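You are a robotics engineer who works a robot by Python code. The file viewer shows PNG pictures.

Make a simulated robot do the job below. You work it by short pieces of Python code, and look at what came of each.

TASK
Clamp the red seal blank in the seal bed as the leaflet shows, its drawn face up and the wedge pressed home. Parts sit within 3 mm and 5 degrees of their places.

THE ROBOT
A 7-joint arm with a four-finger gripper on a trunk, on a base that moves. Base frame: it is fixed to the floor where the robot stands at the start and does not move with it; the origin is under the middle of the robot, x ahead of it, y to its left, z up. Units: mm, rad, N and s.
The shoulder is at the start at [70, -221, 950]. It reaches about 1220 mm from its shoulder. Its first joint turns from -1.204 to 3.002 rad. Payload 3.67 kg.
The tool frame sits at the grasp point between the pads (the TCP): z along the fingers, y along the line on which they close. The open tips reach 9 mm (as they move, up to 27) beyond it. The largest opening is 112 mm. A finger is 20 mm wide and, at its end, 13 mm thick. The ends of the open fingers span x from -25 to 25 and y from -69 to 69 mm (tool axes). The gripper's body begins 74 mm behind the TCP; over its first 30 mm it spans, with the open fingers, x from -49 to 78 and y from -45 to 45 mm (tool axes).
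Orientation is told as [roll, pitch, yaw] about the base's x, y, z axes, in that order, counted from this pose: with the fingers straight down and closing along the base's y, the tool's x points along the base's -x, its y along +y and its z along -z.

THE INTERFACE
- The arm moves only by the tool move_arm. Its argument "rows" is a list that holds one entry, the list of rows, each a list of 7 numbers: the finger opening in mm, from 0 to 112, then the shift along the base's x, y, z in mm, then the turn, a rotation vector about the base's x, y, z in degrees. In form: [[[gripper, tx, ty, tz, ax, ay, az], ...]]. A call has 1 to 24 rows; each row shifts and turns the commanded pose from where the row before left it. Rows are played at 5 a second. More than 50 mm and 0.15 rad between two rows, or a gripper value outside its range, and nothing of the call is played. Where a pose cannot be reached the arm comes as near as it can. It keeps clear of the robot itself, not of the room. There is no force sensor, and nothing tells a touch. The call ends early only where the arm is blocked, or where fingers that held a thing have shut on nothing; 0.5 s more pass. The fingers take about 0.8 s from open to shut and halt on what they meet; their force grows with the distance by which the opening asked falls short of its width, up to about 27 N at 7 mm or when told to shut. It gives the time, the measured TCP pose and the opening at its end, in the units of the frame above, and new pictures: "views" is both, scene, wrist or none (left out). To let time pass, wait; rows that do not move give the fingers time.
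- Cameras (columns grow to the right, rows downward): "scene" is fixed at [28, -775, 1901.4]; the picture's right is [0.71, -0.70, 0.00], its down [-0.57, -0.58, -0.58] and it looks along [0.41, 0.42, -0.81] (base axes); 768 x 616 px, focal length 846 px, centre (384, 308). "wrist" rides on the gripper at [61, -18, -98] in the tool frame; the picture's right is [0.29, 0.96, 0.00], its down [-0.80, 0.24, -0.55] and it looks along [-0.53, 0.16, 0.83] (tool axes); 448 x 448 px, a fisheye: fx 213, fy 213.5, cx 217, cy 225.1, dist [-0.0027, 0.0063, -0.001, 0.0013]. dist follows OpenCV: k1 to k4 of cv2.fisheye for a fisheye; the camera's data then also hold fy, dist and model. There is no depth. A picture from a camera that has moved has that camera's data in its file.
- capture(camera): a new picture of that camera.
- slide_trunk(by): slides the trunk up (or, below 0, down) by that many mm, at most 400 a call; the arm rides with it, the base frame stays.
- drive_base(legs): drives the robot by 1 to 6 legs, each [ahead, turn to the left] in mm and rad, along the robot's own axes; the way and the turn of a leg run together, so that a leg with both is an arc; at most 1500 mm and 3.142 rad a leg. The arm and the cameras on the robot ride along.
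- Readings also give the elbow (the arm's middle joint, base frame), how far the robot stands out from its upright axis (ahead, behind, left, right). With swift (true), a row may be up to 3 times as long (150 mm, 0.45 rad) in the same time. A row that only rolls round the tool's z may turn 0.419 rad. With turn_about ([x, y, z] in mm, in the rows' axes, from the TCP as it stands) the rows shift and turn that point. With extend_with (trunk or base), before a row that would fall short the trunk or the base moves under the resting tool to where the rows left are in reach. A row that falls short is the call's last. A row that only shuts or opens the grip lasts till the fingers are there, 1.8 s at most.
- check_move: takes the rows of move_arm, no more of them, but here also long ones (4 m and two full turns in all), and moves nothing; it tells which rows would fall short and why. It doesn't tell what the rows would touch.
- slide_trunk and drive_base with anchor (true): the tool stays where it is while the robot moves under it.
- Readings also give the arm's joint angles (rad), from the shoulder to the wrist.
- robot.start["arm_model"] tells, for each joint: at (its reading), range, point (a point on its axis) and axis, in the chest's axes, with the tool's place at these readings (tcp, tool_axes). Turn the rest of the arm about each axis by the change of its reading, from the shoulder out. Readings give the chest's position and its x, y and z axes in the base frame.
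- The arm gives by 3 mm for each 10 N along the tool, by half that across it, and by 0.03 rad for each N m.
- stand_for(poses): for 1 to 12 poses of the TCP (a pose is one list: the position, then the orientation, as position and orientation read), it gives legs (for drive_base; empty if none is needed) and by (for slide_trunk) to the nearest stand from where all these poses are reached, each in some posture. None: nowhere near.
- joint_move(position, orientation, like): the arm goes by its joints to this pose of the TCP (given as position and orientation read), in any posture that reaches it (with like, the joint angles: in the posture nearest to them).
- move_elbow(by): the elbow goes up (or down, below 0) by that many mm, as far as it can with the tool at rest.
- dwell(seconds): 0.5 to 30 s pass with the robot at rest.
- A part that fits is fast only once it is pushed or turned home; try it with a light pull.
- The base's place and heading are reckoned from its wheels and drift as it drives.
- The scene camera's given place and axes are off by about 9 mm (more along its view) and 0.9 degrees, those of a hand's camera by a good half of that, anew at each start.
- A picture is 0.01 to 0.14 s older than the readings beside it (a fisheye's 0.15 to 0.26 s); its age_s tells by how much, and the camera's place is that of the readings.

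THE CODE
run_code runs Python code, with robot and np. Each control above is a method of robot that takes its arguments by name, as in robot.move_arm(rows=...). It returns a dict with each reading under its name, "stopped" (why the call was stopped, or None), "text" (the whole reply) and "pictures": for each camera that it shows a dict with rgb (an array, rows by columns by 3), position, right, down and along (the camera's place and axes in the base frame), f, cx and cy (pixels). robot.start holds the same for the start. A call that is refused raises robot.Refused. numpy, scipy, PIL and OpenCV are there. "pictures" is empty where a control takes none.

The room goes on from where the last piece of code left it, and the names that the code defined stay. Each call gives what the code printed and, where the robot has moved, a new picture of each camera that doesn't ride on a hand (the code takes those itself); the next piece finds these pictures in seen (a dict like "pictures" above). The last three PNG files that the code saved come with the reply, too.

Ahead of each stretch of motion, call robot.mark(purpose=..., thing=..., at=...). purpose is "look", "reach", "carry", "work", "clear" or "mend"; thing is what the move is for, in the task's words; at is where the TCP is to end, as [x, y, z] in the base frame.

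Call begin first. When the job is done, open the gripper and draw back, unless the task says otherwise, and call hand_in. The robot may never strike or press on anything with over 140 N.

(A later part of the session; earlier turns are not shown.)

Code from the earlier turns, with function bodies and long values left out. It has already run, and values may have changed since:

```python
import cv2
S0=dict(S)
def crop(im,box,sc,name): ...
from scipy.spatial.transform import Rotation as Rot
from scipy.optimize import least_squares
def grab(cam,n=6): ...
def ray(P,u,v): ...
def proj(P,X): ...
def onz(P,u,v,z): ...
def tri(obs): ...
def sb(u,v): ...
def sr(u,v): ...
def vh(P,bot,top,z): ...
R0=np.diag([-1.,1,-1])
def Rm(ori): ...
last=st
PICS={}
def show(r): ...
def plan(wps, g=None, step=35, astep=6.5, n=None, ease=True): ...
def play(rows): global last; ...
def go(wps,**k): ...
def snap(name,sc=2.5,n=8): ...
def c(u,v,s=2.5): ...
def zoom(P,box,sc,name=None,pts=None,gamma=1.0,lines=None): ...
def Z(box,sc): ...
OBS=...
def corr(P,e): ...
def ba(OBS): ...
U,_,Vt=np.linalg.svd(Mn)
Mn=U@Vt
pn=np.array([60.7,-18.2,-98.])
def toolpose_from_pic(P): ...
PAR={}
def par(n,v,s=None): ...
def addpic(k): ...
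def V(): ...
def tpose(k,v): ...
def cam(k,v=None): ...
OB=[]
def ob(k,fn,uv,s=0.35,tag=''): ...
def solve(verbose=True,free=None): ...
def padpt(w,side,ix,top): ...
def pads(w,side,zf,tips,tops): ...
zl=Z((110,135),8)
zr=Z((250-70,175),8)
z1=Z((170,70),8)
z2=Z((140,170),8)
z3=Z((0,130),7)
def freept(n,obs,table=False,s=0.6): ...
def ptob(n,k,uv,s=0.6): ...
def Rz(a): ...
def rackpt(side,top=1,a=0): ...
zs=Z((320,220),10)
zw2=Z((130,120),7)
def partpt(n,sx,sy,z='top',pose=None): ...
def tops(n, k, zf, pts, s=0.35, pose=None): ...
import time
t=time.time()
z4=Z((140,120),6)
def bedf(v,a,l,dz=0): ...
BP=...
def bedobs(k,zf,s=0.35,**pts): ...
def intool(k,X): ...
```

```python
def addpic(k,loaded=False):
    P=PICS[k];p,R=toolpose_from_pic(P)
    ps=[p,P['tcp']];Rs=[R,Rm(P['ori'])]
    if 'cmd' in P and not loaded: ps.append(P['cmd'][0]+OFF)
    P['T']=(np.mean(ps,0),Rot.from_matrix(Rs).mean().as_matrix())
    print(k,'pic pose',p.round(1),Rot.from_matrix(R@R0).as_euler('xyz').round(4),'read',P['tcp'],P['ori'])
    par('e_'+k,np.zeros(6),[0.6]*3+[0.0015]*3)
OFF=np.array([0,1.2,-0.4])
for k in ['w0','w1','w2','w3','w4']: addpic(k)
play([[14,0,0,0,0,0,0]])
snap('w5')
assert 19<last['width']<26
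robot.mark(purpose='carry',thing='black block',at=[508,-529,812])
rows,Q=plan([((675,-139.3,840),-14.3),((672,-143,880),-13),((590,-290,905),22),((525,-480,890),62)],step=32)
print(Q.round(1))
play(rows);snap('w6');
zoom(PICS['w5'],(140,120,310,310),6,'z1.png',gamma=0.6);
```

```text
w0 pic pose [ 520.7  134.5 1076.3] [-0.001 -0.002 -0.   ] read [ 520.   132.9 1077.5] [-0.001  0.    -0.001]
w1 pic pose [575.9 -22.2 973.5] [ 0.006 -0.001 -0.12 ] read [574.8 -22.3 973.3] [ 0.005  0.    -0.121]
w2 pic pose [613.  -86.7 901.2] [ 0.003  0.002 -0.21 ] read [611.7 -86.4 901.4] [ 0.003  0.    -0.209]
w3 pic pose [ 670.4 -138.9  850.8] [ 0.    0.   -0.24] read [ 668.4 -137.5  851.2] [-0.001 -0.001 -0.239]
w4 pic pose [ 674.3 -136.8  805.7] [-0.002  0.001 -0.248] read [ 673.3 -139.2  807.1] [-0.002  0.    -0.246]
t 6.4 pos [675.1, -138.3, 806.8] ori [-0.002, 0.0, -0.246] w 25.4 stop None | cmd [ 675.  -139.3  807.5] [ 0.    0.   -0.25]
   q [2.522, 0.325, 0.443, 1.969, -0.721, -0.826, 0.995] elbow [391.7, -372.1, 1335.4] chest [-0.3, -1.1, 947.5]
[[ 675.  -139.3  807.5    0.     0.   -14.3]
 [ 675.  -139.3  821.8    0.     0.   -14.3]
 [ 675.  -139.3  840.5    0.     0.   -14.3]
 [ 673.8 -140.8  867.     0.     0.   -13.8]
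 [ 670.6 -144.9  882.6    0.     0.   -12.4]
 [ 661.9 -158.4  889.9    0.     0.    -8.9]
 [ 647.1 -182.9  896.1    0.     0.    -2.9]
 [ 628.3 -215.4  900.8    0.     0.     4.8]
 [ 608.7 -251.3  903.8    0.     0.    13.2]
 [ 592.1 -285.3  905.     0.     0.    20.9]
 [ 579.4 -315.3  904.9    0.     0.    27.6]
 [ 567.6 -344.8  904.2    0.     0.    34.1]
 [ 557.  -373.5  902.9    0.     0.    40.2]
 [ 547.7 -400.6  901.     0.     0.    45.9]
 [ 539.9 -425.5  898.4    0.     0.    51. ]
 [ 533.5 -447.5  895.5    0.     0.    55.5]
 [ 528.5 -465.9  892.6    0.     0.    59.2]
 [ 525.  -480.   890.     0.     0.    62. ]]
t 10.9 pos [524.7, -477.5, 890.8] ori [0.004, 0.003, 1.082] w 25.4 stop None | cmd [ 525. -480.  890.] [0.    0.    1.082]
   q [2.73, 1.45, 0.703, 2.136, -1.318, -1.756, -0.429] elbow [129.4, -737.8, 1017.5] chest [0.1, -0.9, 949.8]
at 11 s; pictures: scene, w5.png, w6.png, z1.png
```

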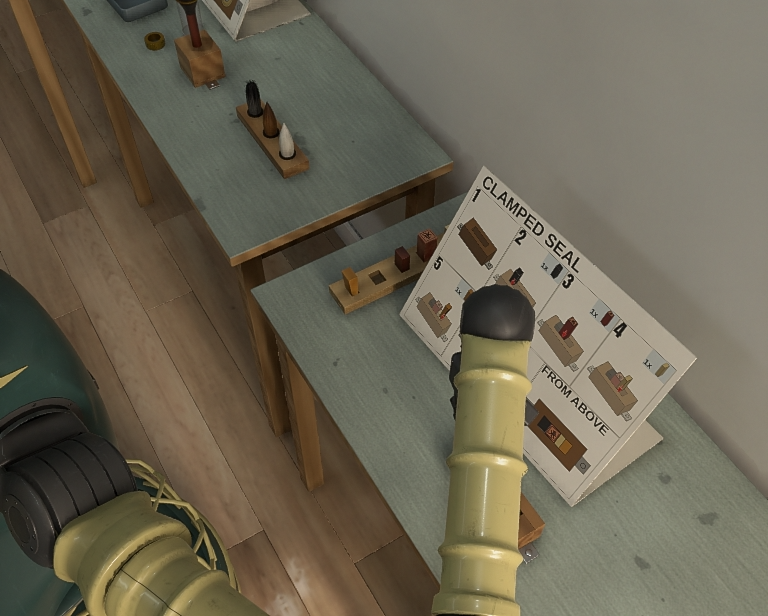

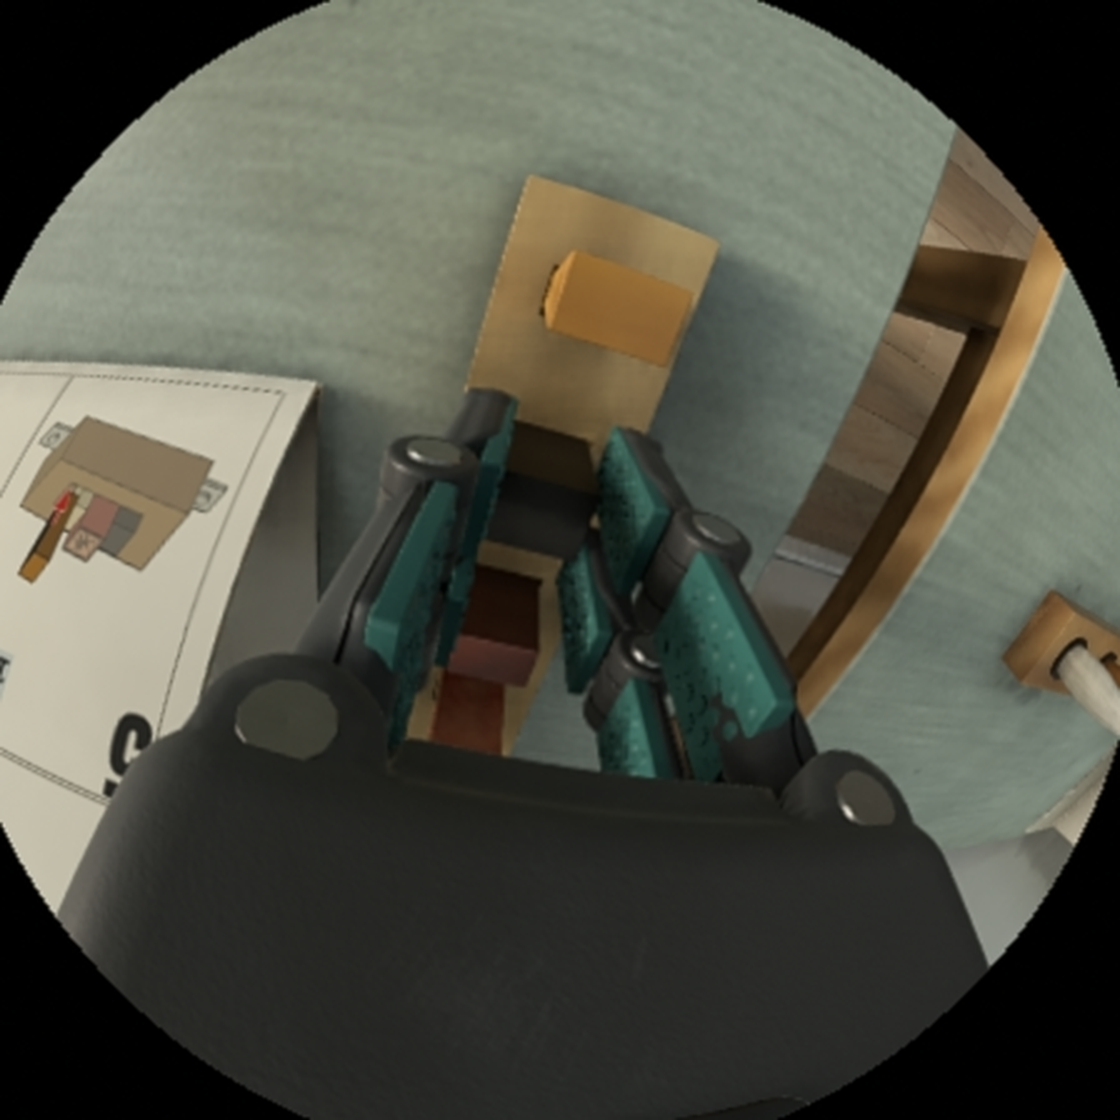

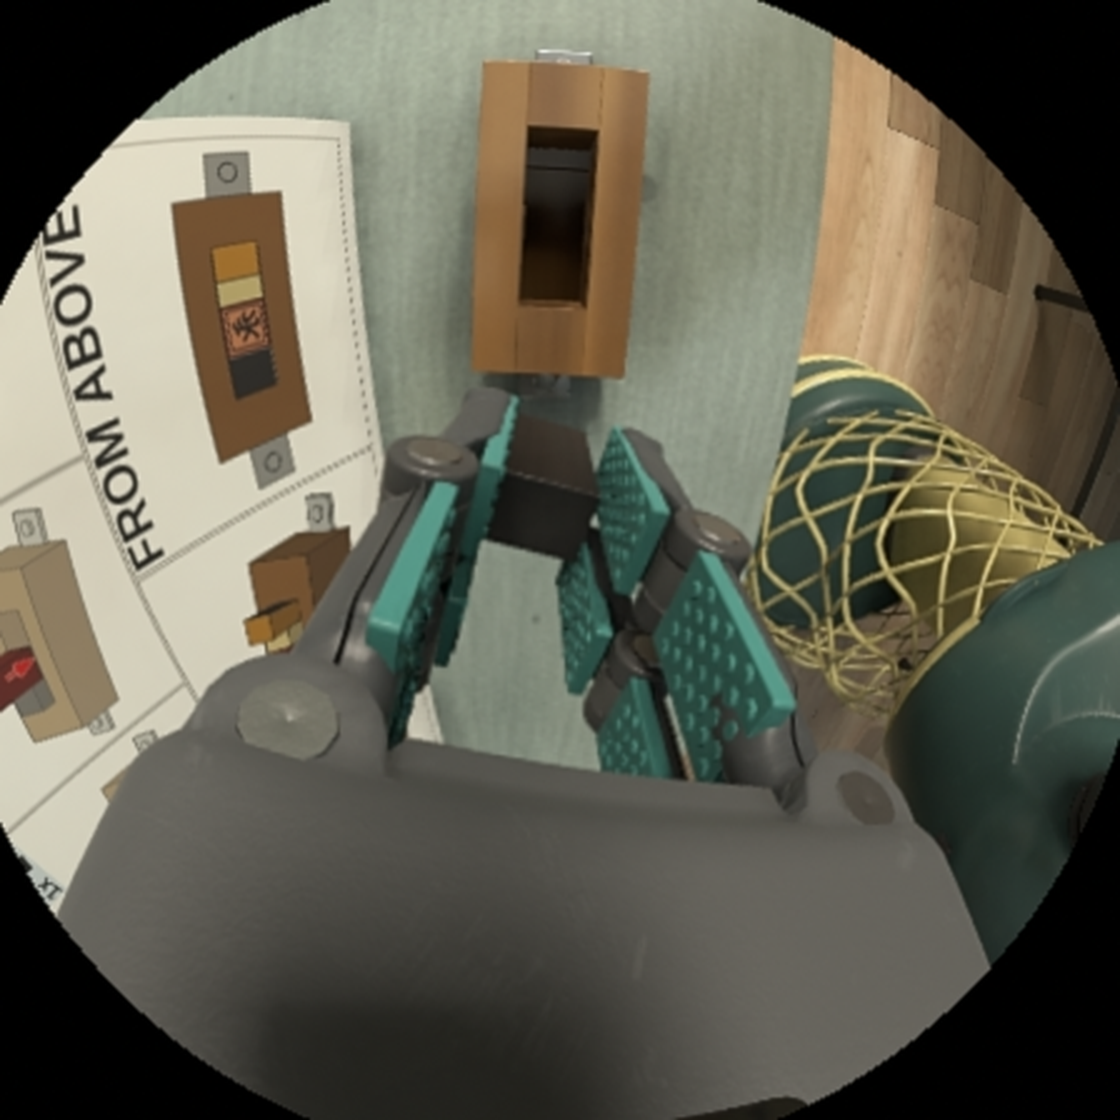

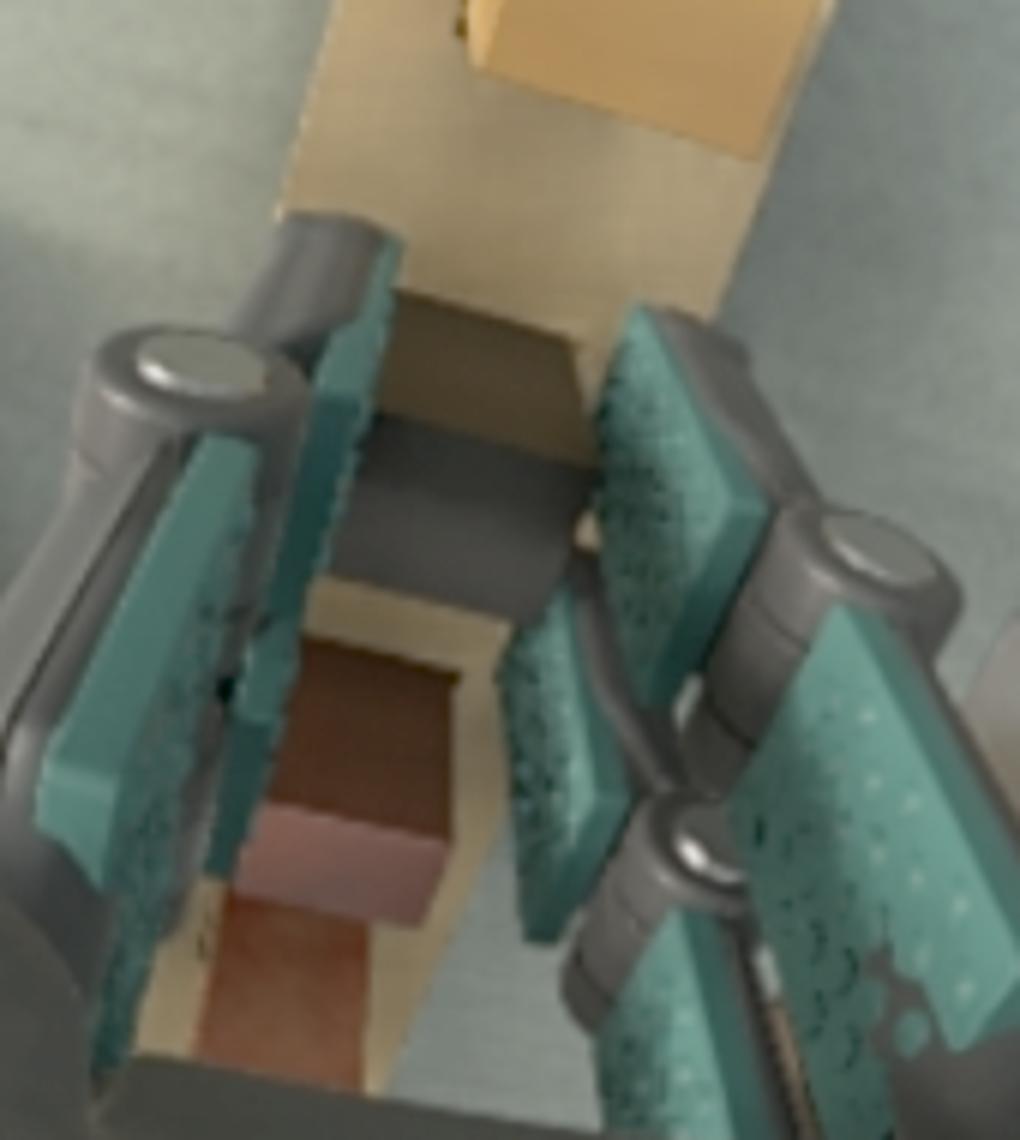

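```python
W6=PICS['w6'];addpic('w6')
zoom(W6,(175,10,275,165),8,'z1.png',gamma=0.6);
zoom(W6,(180,150,260,240),12,'z2.png',gamma=0.6);
zoom(W6,(70,85,130,170),12,'z3.png',gamma=0.8);
```

```text
w6 pic pose [ 524.9 -478.2  890.8] [ 0.005 -0.     1.082] read [ 524.7 -477.5  890.8] [0.004 0.003 1.082]
at 11 s; pictures: z1.png, z2.png, z3.png
```

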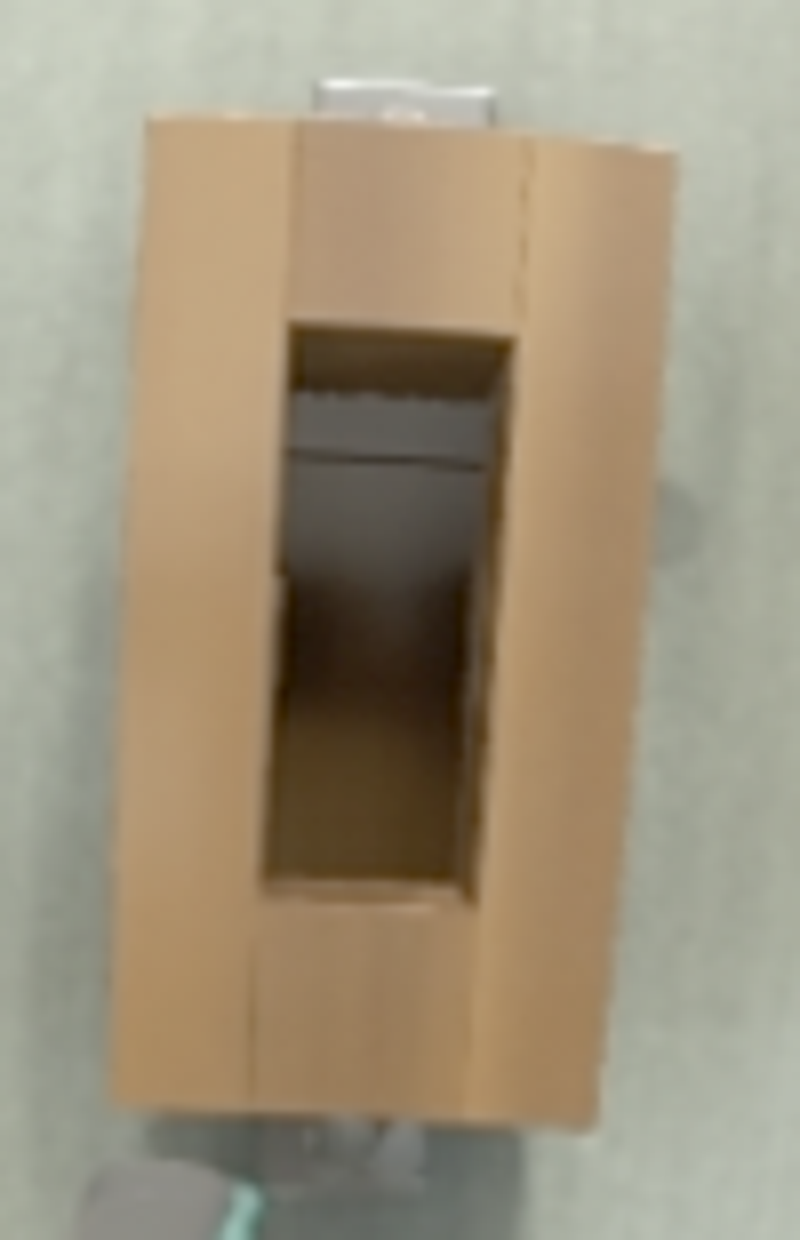

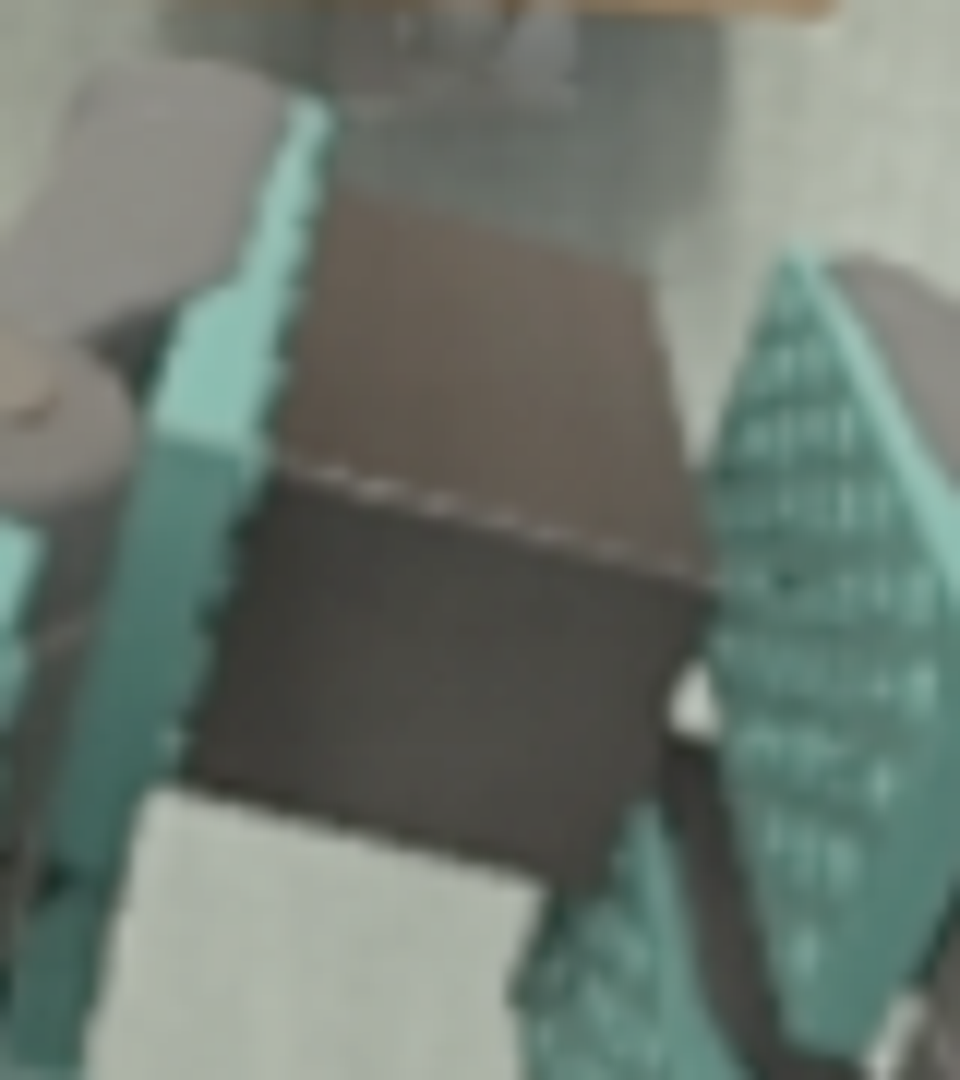

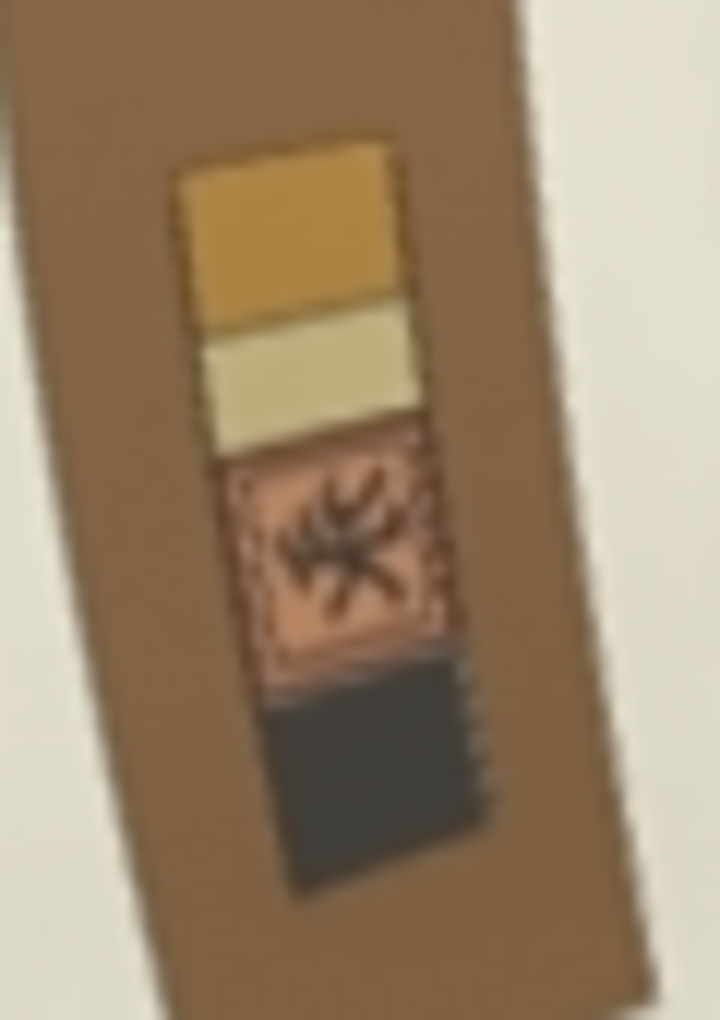

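```python
bedobs('w6',Z((175,10),8),fr=(147,117),nr=(681,150),fl=(108,1109),nl=(597,1133),sfr=(288,321),snr=(519,334),sfl=(259,897),snl=(478,907),dnl=(458,884),dfl=(261,877),dfr=(287,454),dnr=(484,466))
solve(verbose=['mount','scene','zt','rack','r_','d_','bed','bdim','tip','e_w6'])
def hit(k,uv,ax,val):
    o,d=ray(cam(k),*uv);return (o+d*(val-o[ax])/d[ax]).round(2)
zz=Z((180,150),12)
zb=intool('w4',V()['r_black'][:3]);print(zb)
for p in [(285,462),(715,590),(160,785),(550,885),(672,700)]: print(p,hit('tool',zz(*p),2,zb[2]))
for p in [(340,187),(652,275),(690,460)]: print(p,hit('tool',zz(*p),0,10.0),hit('tool',zz(*p),1,12.))
S1=grab('scene');PICS['s1']=S1
zoom(S1,(360,260,395,295),25,'z1.png',gamma=0.6);
```

```text
mount [-0.693 -0.048 -2.533  0.004  0.009  0.008] +- [0.34 0.24 0.68 0.   0.   0.  ]
scene [-0.064 -5.24   7.533  0.006  0.017  0.01 ] +- [4.11 4.67 2.89 0.   0.   0.  ]
tip112 [9.062] +- [0.5]
tip80 [21.011] +- [0.54]
tip48 [26.265] +- [0.56]
zt [736.62] +- [0.99]
rack [ 597.217 -118.498   -0.249   54.475   20.119] +- [0.49 0.41 0.01 0.36 0.84]
r_wedge [ 622.465 -124.828  801.956   -0.249] +- [0.43 0.36 0.91 0.01]
d_wedge [16.532 24.032] +- [0.17 0.18]
r_black [ 673.805 -138.208  793.475   -0.246] +- [0.54 0.37 0.98 0.01]
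d_black [19.369 24.344] +- [0.2  0.21]
r_dred [ 722.036 -150.744  793.621   -0.246] +- [0.65 0.4  0.96 0.01]
d_dred [15.669 24.213] +- [0.25 0.22]
r_seal [ 770.396 -163.38   807.229   -0.239] +- [0.78 0.44 0.99 0.01]
d_seal [25.291 24.938] +- [0.43 0.32]
bed [ 501.685 -552.299   -0.249  782.888] +- [0.63 0.71 0.   1.2 ]
bdim [ 59.967 124.674  25.76   35.333 -35.437  30.978 -23.372] +- [0.38 0.51 0.26 0.27 0.28 1.08 0.35]
e_w6 [-0.235 -0.17  -0.613  0.     0.     0.001] +- [0.55 0.58 0.63 0.   0.   0.  ]
cost 99.41604303597526 442
tool rms 0.42 []
s rms 0.28 []
w0 rms 0.52 []
w1 rms 0.27 []
w2 rms 0.3 []
w3 rms 0.25 []
w4 rms 0.33 []
w6 rms 0.23 []
[ 0.413  0.257 13.667]
(285, 462) [ 10.71 -10.39  13.67]
(715, 590) [10.07 11.98 13.67]
(160, 785) [ -8.7  -11.98  13.67]
(550, 885) [-8.93  9.41 13.67]
(672, 700) [ 3.52 11.96 13.67]
(340, 187) [10.   -8.76 62.15] [-99.42  12.   418.11]
(652, 275) [10.   12.91 62.13] [11.47 12.   57.36]
(690, 460) [10.   12.37 30.41] [10.6  12.   28.84]
at 11 s; pictures: z1.png
```

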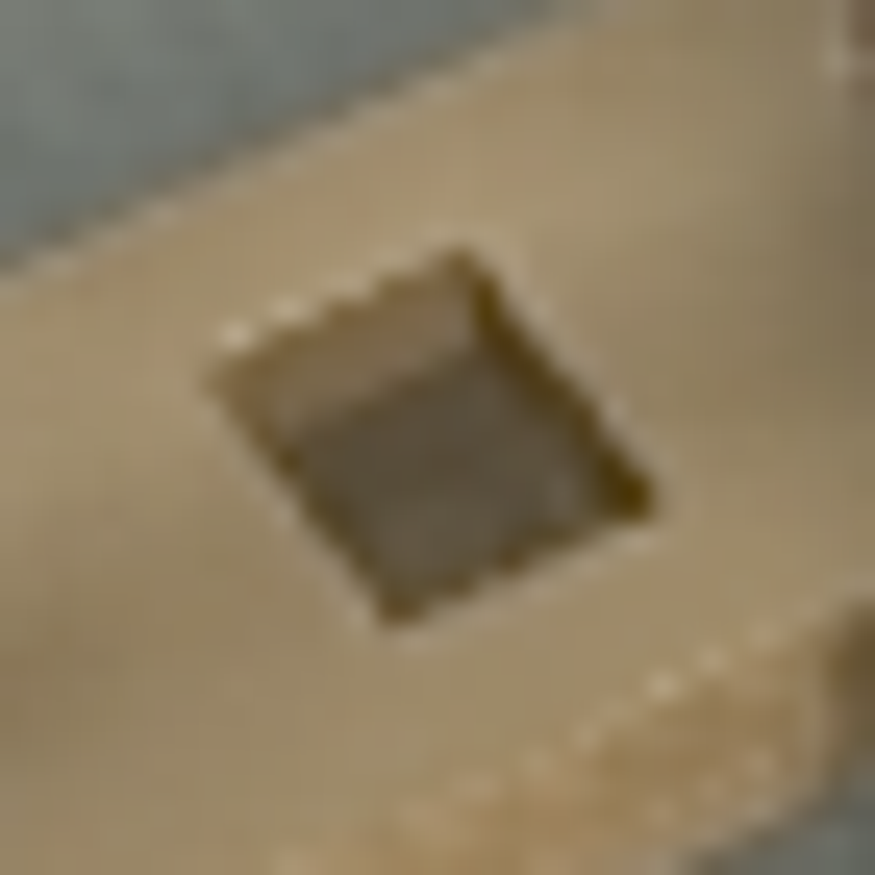

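```python
def B(a,l,dz): return bedf(V(),a,l,dz)
def inbed(X):
    x,y,t,z=V()['bed'];return Rz(t).T@(np.array(X)-[x,y,z])
yawb=np.degrees(V()['bed'][2])+90
OFF=np.array([-0.2,1.6,0.3])
tg=B(0.5,23,68)-OFF;print(tg,yawb)
go([(tg+[2,6,14],yawb-1.5),(tg,yawb)],step=22,astep=5)
W7=snap('w7');addpic('w7')
zoom(W7,(160,40,320,240),6,'z1.png',gamma=0.6);
zoom(W7,(180,140,260,230),12,'z2.png',gamma=0.6);
```

```text
[ 508.041 -531.733  850.588] 75.72405067069838
t 12.1 pos [510.2, -528.7, 850.4] ori [0.002, 0.002, 1.324] w 25.4 stop None | cmd [ 508.  -531.7  850.6] [0.    0.    1.322]
   q [2.738, 1.604, 0.693, 2.128, -1.443, -1.834, -0.766] elbow [99.0, -740.3, 944.5] chest [-0.0, -1.2, 949.8]
w7 pic pose [ 510.7 -529.9  850.7] [0.003 0.003 1.324] read [ 510.2 -528.7  850.4] [0.002 0.002 1.324]
at 12 s; pictures: scene, w7.png, z1.png, z2.png
```

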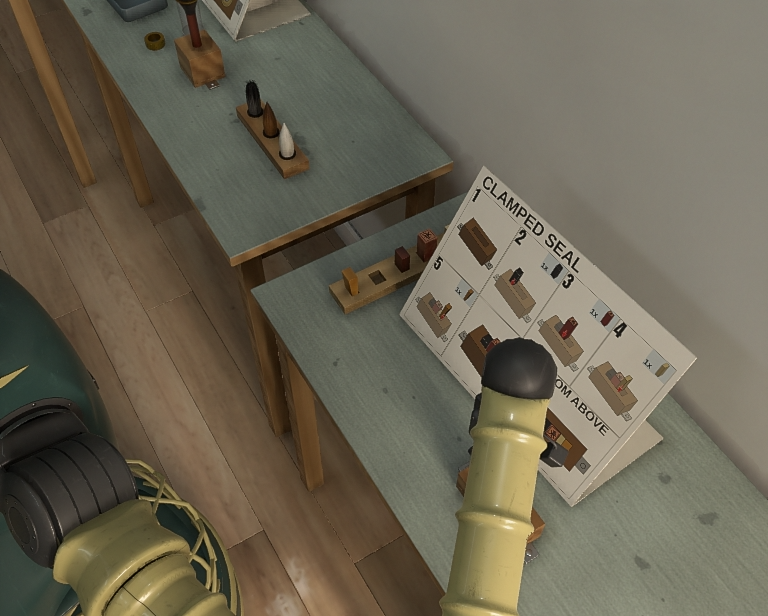

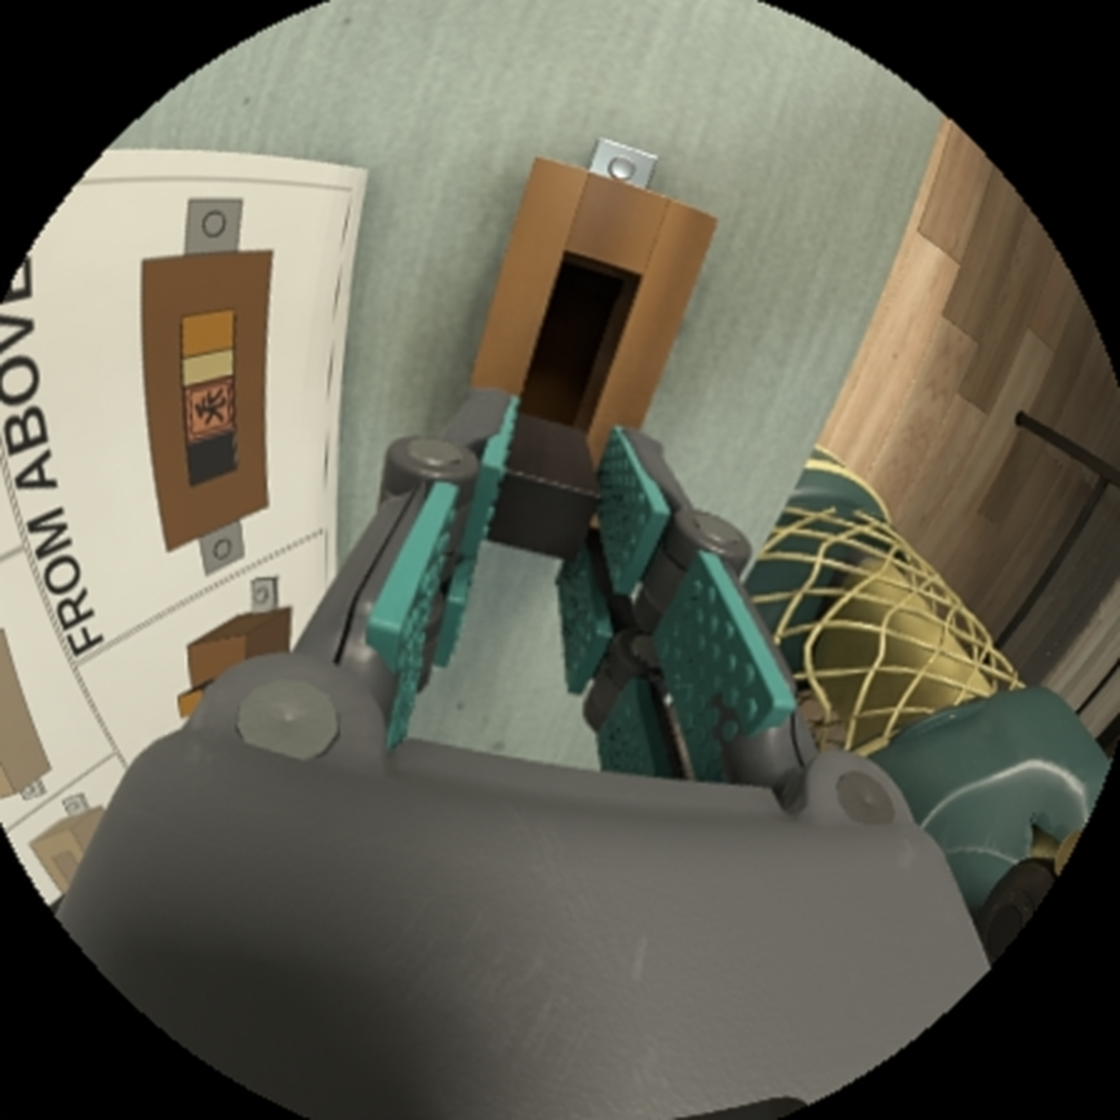

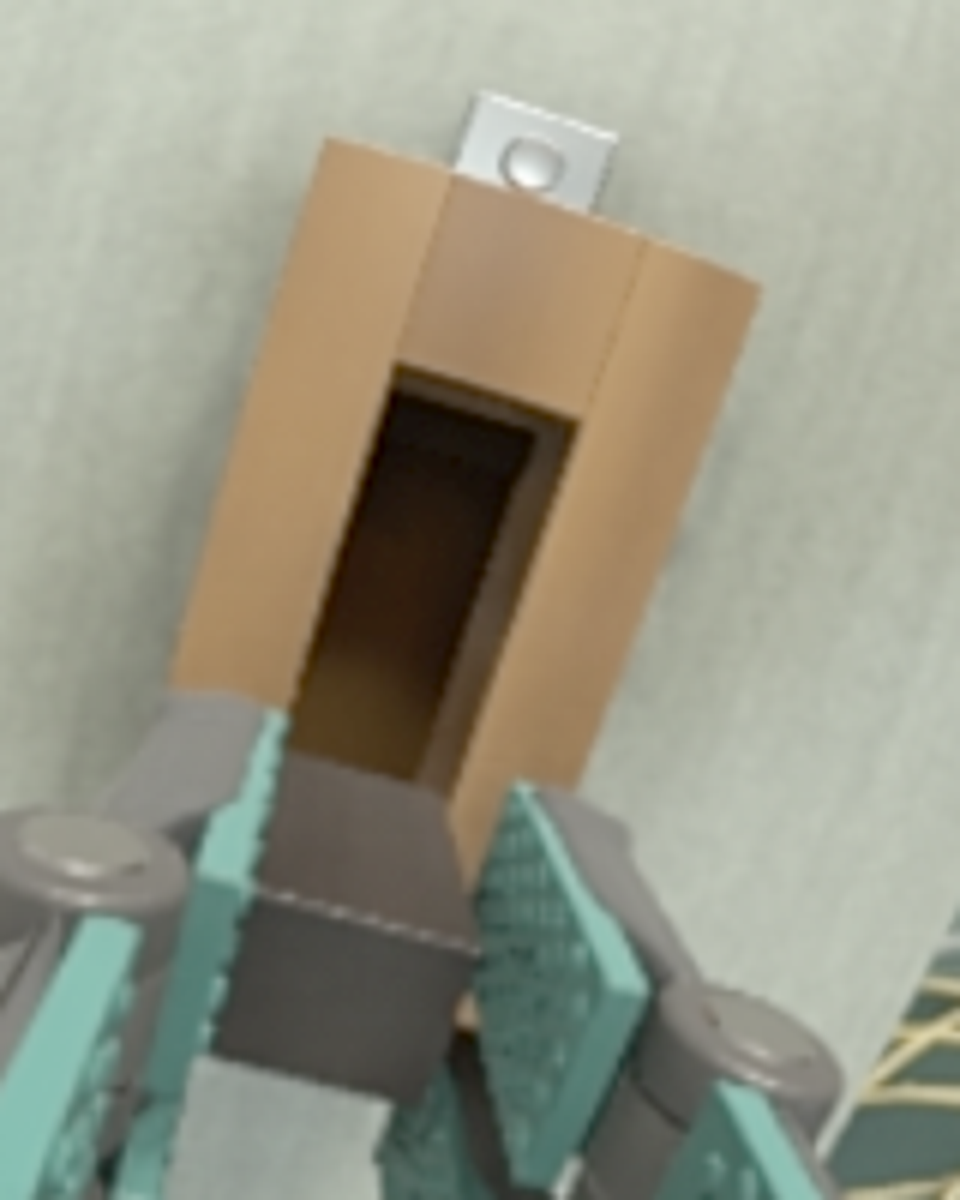

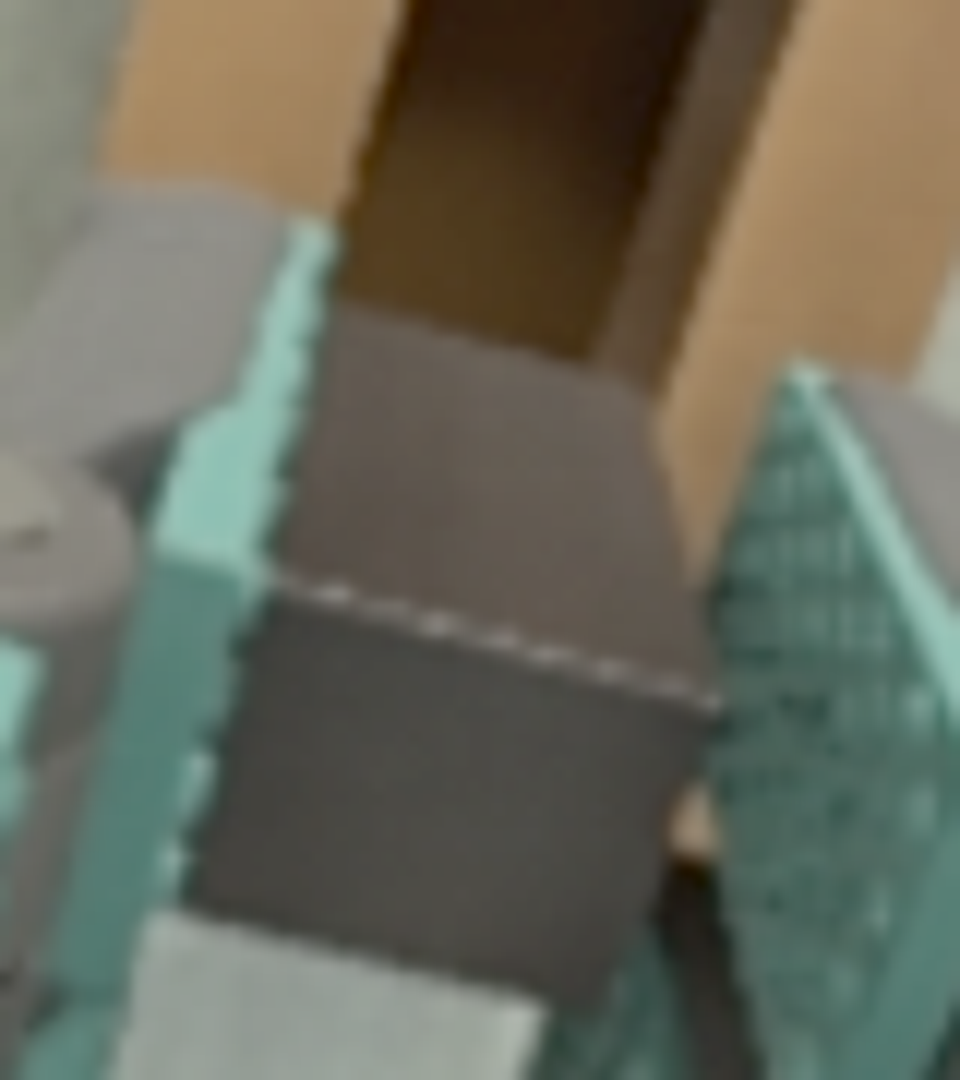

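```python
from scipy.ndimage import map_coordinates, gaussian_filter1d
def edge_at(P,uv,nrm,rng=2.5):
    t=np.arange(-rng-1.5,rng+1.5001,0.1);tn=np.array([-nrm[1],nrm[0]]);prof=0
    for a in np.linspace(-2,2,9):
        q=uv+a*tn+t[:,None]*nrm
        prof=prof+np.stack([map_coordinates(P['rgb'][...,ch].astype(float),[q[:,1],q[:,0]],order=1) for ch in range(3)],1)/9
    g=np.linalg.norm(gaussian_filter1d(prof,6,axis=0,order=1),axis=1);g[np.abs(t)>rng]=0
    i=g.argmax();return uv+t[i]*nrm,g[i]*10,t[i]
LOB=[]
def lineobs(k,fa,fb,ts,rng=2.5,s=0.4,tag='',pic=None):
    v=V();C=cam(k,v);out=[]
    for t in ts:
        fn=(lambda t:lambda v:fa(v)*(1-t)+fb(v)*t)(t)
        uv=proj(C,fn(v))[0];d=proj(C,fn(v)+0.01*(fb(v)-fa(v)))[0]-uv;d/=np.linalg.norm(d);n=np.array([-d[1],d[0]])
        e,g,off=edge_at(PICS[pic or k],uv,n,rng);out.append(round(float(off),1))
        if g>4 and abs(off)<rng-0.15: LOB.append((k,fn,e,s,tag,n))
    print(k,tag,out)
def solve(verbose=True,free=None,only=None):
    ks=list(PAR) if free is None else free;sz=np.cumsum([0]+[len(PAR[k][0]) for k in ks])
    base=V()
    def un(x): return {**base,**{k:x[sz[i]:sz[i+1]] for i,k in enumerate(ks)}}
    pr=np.concatenate([PAR[k][1] for k in ks]);sg=np.concatenate([PAR[k][2] for k in ks])
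    G={}
    for o in OB+LOB:
        if only is None or o[0] in only: G.setdefault(o[0],[]).append(o)
    UV={k:np.array([o[2] for o in g]) for k,g in G.items()};SG={k:np.array([o[3] for o in g])[:,None] for k,g in G.items()}
    WW={k:np.array([np.eye(2) if len(o)==5 else np.array([o[5],[0,0]]) for o in g]) for k,g in G.items()}
    def err(k,v): return np.einsum('nij,nj->ni',WW[k],proj(cam(k,v),np.array([o[1](v) for o in G[k]]))-UV[k])
    def res(x):
        v=un(x);return np.concatenate([(x-pr)/sg]+[(err(k,v)/SG[k]).ravel() for k in G])
    r=least_squares(res,np.concatenate([PAR[k][0] for k in ks]),x_scale='jac',loss='soft_l1',f_scale=2,max_nfev=25,ftol=1e-5)
    sd=np.sqrt(np.diag(np.linalg.pinv(r.jac.T@r.jac)));v=un(r.x)
    for i,k in enumerate(ks):
        PAR[k][0]=v[k].copy()
        if verbose is True or (verbose and any(k.startswith(p) for p in verbose)): print(k,v[k].round(3),'+-',sd[sz[i]:sz[i+1]].round(2))
    print('cost',round(r.cost,1),end=' ')
    for k,g in G.items():
        e=err(k,v);print(k,np.sqrt((e**2).mean()).round(2),[(o[4],ee.round(1).tolist()) for o,ee in zip(g,e) if np.abs(ee).max()>2.7*o[3]] or '',end='; ')
    print()
bedobs('w7',Z((160,40),6),fr=(326,135),nr=(765,286),sfr=(395,361),snr=(584,419))
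solve(verbose=['e_w7','bed'])
def bedlines(k,spec,**kw):
    for a,b,t0,t1,n in spec: lineobs(k,BP[a],BP[b],np.linspace(t0,t1,n),tag=a+'-'+b,**kw)
bedlines('w7',[('sfr','sfl',.08,.55,4),('snr','snl',.08,.62,4),('sfr','snr',.2,.8,3),('fr','fl',.05,.52,4),('nr','nl',.05,.5,4),('fr','nr',.1,.9,2)])
bedlines('w6',[('sfr','sfl',.08,.9,5),('snr','snl',.08,.9,5),('sfr','snr',.2,.8,3),('fr','fl',.05,.95,5),('nr','nl',.05,.95,5),('fr','nr',.1,.9,2),('fl','nl',.1,.9,4)],rng=1.5)
solve(verbose=['mount','scene','zt','rack','r_','d_','bed','bdim','tip','e_w6','e_w7'])
def rel(k,pts):
    p,R=tpose(k,V());print('tcp in bed',inbed(p).round(2),'rot',Rot.from_matrix(Rz(V()['bed'][2]).T@R@R0@Rz(-np.pi/2)).as_rotvec(degrees=True).round(2))
    for q in pts: print('  ',q,inbed(p+R@q).round(2))
rel('w7',[[10,12.9,62],[10,-11.2,62],[-9.2,12.9,62],[-9.2,-11.2,62]])
```

```text
bed [ 501.103 -554.259   -0.248  781.219] +- [0.52 0.89 0.   1.2 ]
e_w7 [ 0.598  1.581  0.828  0.    -0.    -0.001] +- [0.52 0.92 0.71 0.   0.   0.  ]
cost 114.2 tool 0.42 ; s 0.28 ; w0 0.52 ; w1 0.27 ; w2 0.31 ; w3 0.24 ; w4 0.33 ; w6 0.27 ; w7 0.4 ; 
w7 sfr-sfl [-0.4, -0.4, -0.5, -0.7]
w7 snr-snl [0.2, 0.0, 0.0, -0.1]
w7 sfr-snr [-0.1, -0.2, -0.3]
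w7 fr-fl [-0.2, -0.4, -0.9, -0.8]
w7 nr-nl [0.9, 0.8, 0.5, 0.5]
w7 fr-nr [0.5, -0.2]
w6 sfr-sfl [0.0, 0.2, -0.4, -0.2, 0.2]
w6 snr-snl [0.2, 0.2, 0.0, 0.1, 0.0]
w6 sfr-snr [0.3, 0.4, 0.2]
w6 fr-fl [0.4, 0.4, 0.2, 0.1, 0.5]
w6 nr-nl [-0.1, -0.2, 0.2, 0.0, 0.3]
w6 fr-nr [0.4, 0.2]
w6 fl-nl [-0.1, -0.1, 0.1, 0.3]
mount [-0.697 -0.078 -2.704  0.005  0.009  0.009] +- [0.34 0.24 0.68 0.   0.   0.  ]
scene [-0.147 -1.539  1.658  0.008  0.017  0.011] +- [4.11 4.5  3.17 0.   0.   0.  ]
tip112 [9.058] +- [0.5]
tip80 [21.044] +- [0.54]
tip48 [26.331] +- [0.56]
zt [735.149] +- [1.03]
rack [ 597.076 -118.58    -0.249   54.741   20.542] +- [0.48 0.42 0.01 0.36 0.84]
r_wedge [ 622.483 -124.957  801.024   -0.249] +- [0.43 0.37 0.93 0.01]
d_wedge [16.623 24.175] +- [0.17 0.18]
r_black [ 674.097 -138.424  792.503   -0.246] +- [0.56 0.39 1.01 0.01]
d_black [19.472 24.483] +- [0.21 0.21]
r_dred [ 722.536 -151.037  792.686   -0.247] +- [0.69 0.41 0.98 0.01]
d_dred [15.74  24.338] +- [0.25 0.22]
r_seal [ 771.133 -163.748  806.335   -0.24 ] +- [0.83 0.46 1.01 0.01]
d_seal [25.421 25.065] +- [0.44 0.32]
bed [ 501.052 -554.328   -0.247  780.492] +- [0.57 0.92 0.   1.23]
bdim [ 60.021 125.338  25.756  35.476 -35.744  30.54  -23.554] +- [0.3  0.5  0.17 0.24 0.2  1.02 0.32]
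e_w6 [-0.811 -1.989 -1.782 -0.     0.     0.001] +- [0.54 0.88 0.87 0.   0.   0.  ]
e_w7 [ 0.978  1.676  1.992  0.    -0.    -0.002] +- [0.57 0.95 0.94 0.   0.   0.  ]
cost 125.2 tool 0.42 ; s 0.28 ; w0 0.53 ; w1 0.27 ; w2 0.31 ; w3 0.24 ; w4 0.33 ; w6 0.19 ; w7 0.18 ; 
tcp in bed [ 2.76 27.95 72.15] rot [-0.14  0.13 -0.06]
   [10, 12.9, 62] [-10.29  17.81  10.21]
   [10, -11.2, 62] [13.81 17.78 10.15]
   [-9.2, 12.9, 62] [-10.27  37.01  10.16]
   [-9.2, -11.2, 62] [13.83 36.98 10.1 ]
at 12 s; pictures: none, as the robot has not moved
```

```python
r=robot.capture(camera='wrist');print(r['text'],r['taken'],r['pictures']['wrist']['age_s'])
W7b=snap('w7b');addpic('w7b')
def shift(A,Bb,box):
    a=cv2.cvtColor(A['rgb'],cv2.COLOR_RGB2GRAY);b=cv2.cvtColor(Bb['rgb'],cv2.COLOR_RGB2GRAY)
    p=np.float32(box).reshape(-1,1,2);q,s,e=cv2.calcOpticalFlowPyrLK(a,b,p,None,winSize=(15,15),maxLevel=1);return (q-p).reshape(-1,2).round(2).tolist()
print(shift(W7,W7b,[(214,62),(287,87),(225,100),(146,68),(67,220)]))
print(shift(PICS['w4'],PICS['w5'],[(210,71),(287,98),(127,153)]))
zoom(W6,(40,30,170,210),6,'z1.png');zoom(W7,(30,55,160,235),6,'z2.png');
```

```text
taken  0.222
w7b pic pose [ 510.7 -529.9  850.7] [0.003 0.003 1.324] read [ 510.2 -528.7  850.4] [0.002 0.002 1.324]
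[[-0.009999999776482582, -0.28999999165534973], [0.14000000059604645, -0.10000000149011612], [-0.029999999329447746, -0.05000000074505806], [-0.14000000059604645, -0.009999999776482582], [-0.03999999910593033, 0.07000000029802322]]
[[0.6200000047683716, -1.2799999713897705], [0.9399999976158142, -1.1200000047683716], [-0.019999999552965164, -0.9900000095367432]]
at 12 s; pictures: w7b.png, z1.png, z2.png
```

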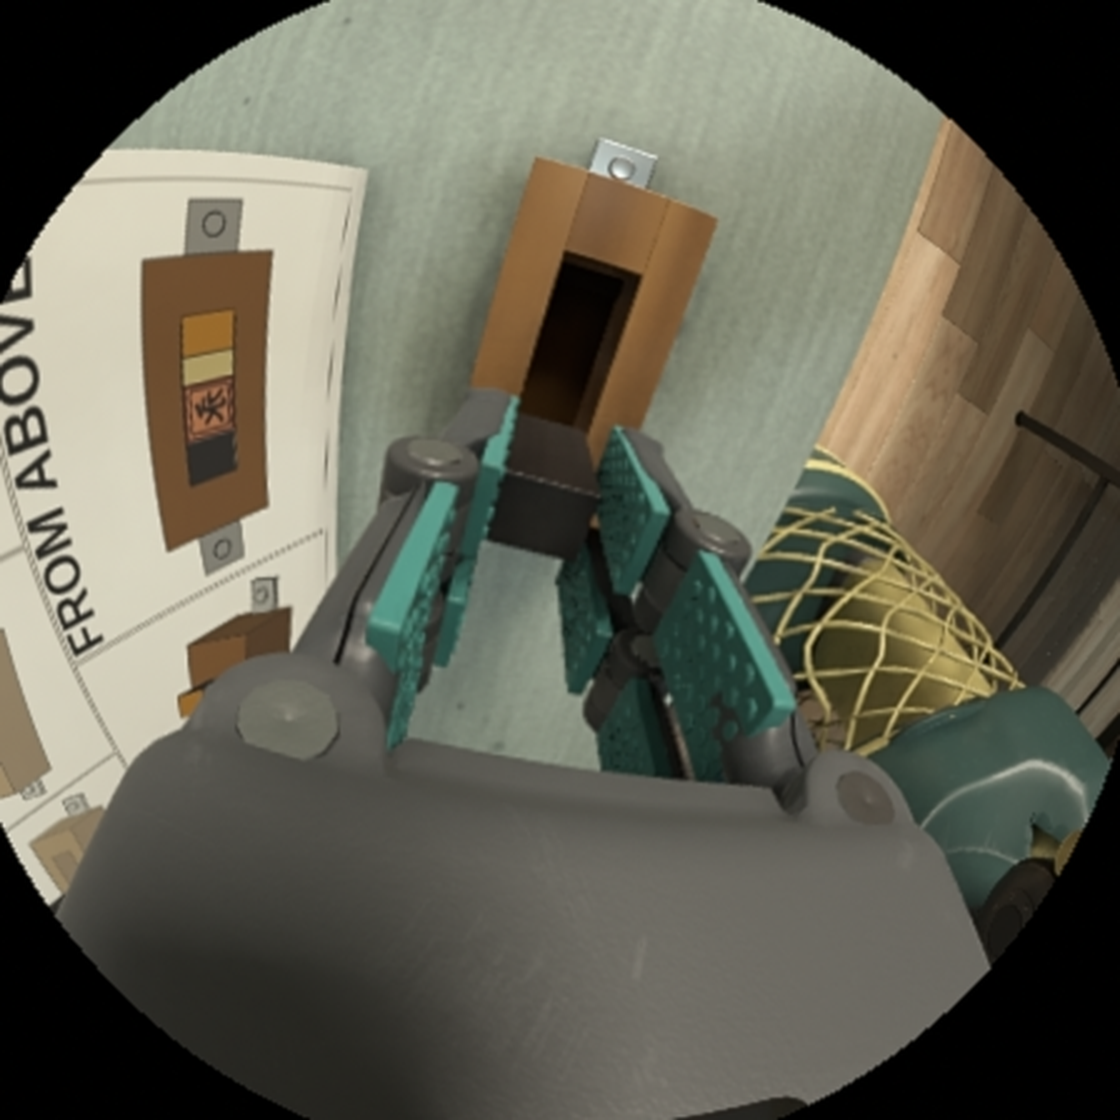

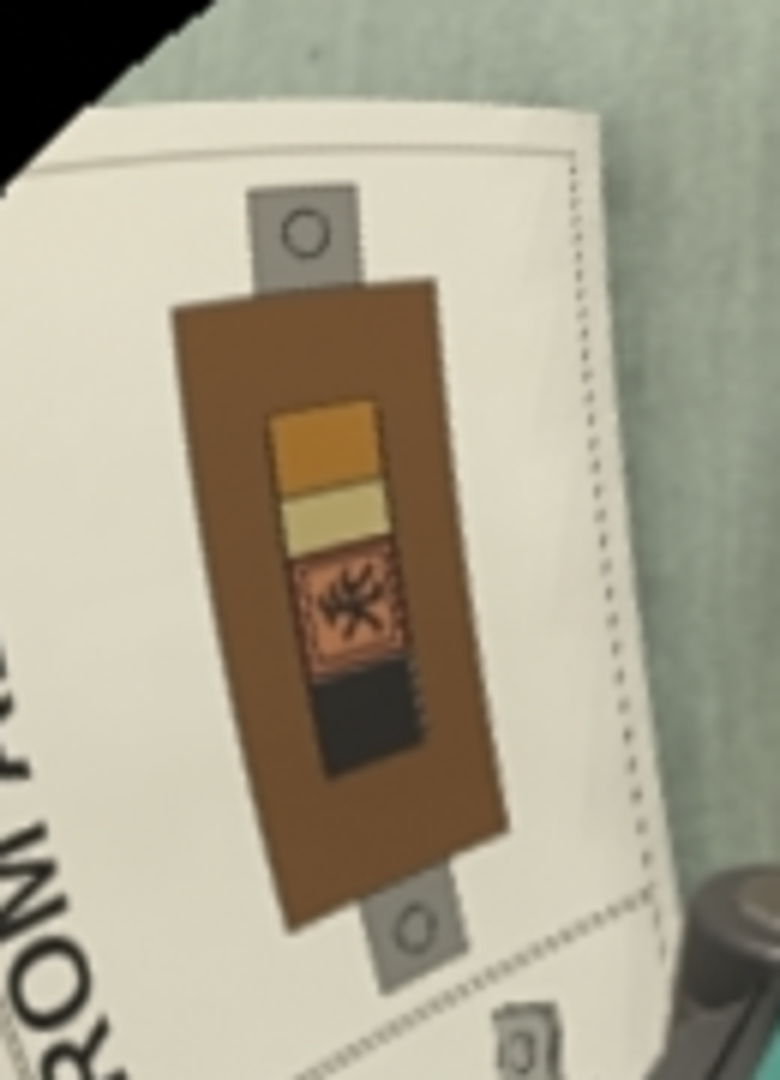

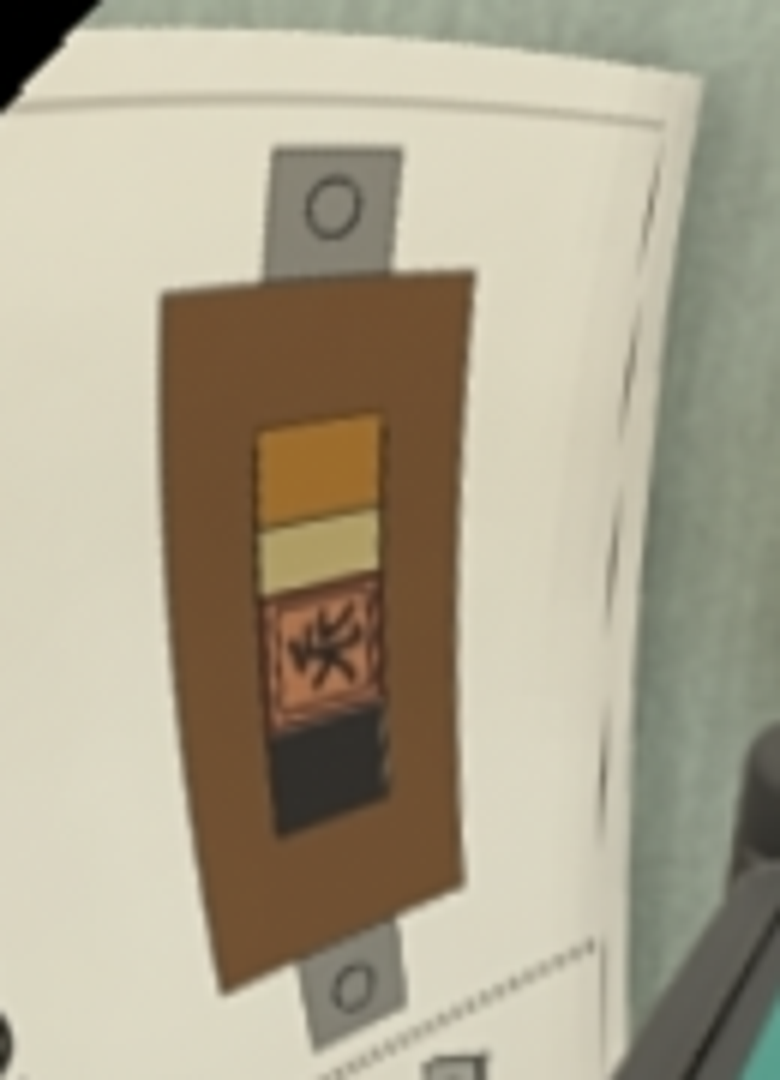

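```python
last=robot.dwell(seconds=0.5);show(last)
W7c=snap('w7c');addpic('w7c')
print(shift(W7,W7c,[(214,62),(287,87),(225,100),(146,68),(67,220)]))
```

```text
t 12.6 pos [510.1, -528.3, 850.8] ori [0.002, 0.004, 1.324] w 25.4 stop None | cmd [ 508.  -531.7  850.6] [0.    0.    1.322]
   q [2.738, 1.602, 0.693, 2.128, -1.442, -1.834, -0.764] elbow [99.0, -740.3, 944.5] chest [0.1, -0.9, 949.8]
w7c pic pose [ 510.4 -529.1  851.3] [0.002 0.004 1.323] read [ 510.1 -528.3  850.8] [0.002 0.004 1.324]
[[-0.3199999928474426, 2.509999990463257], [1.4700000286102295, 3.7699999809265137], [-0.4000000059604645, 3.799999952316284], [-1.5199999809265137, 1.9700000286102295], [-3.640000104904175, 4.650000095367432]]
at 13 s; pictures: scene, w7c.png
```

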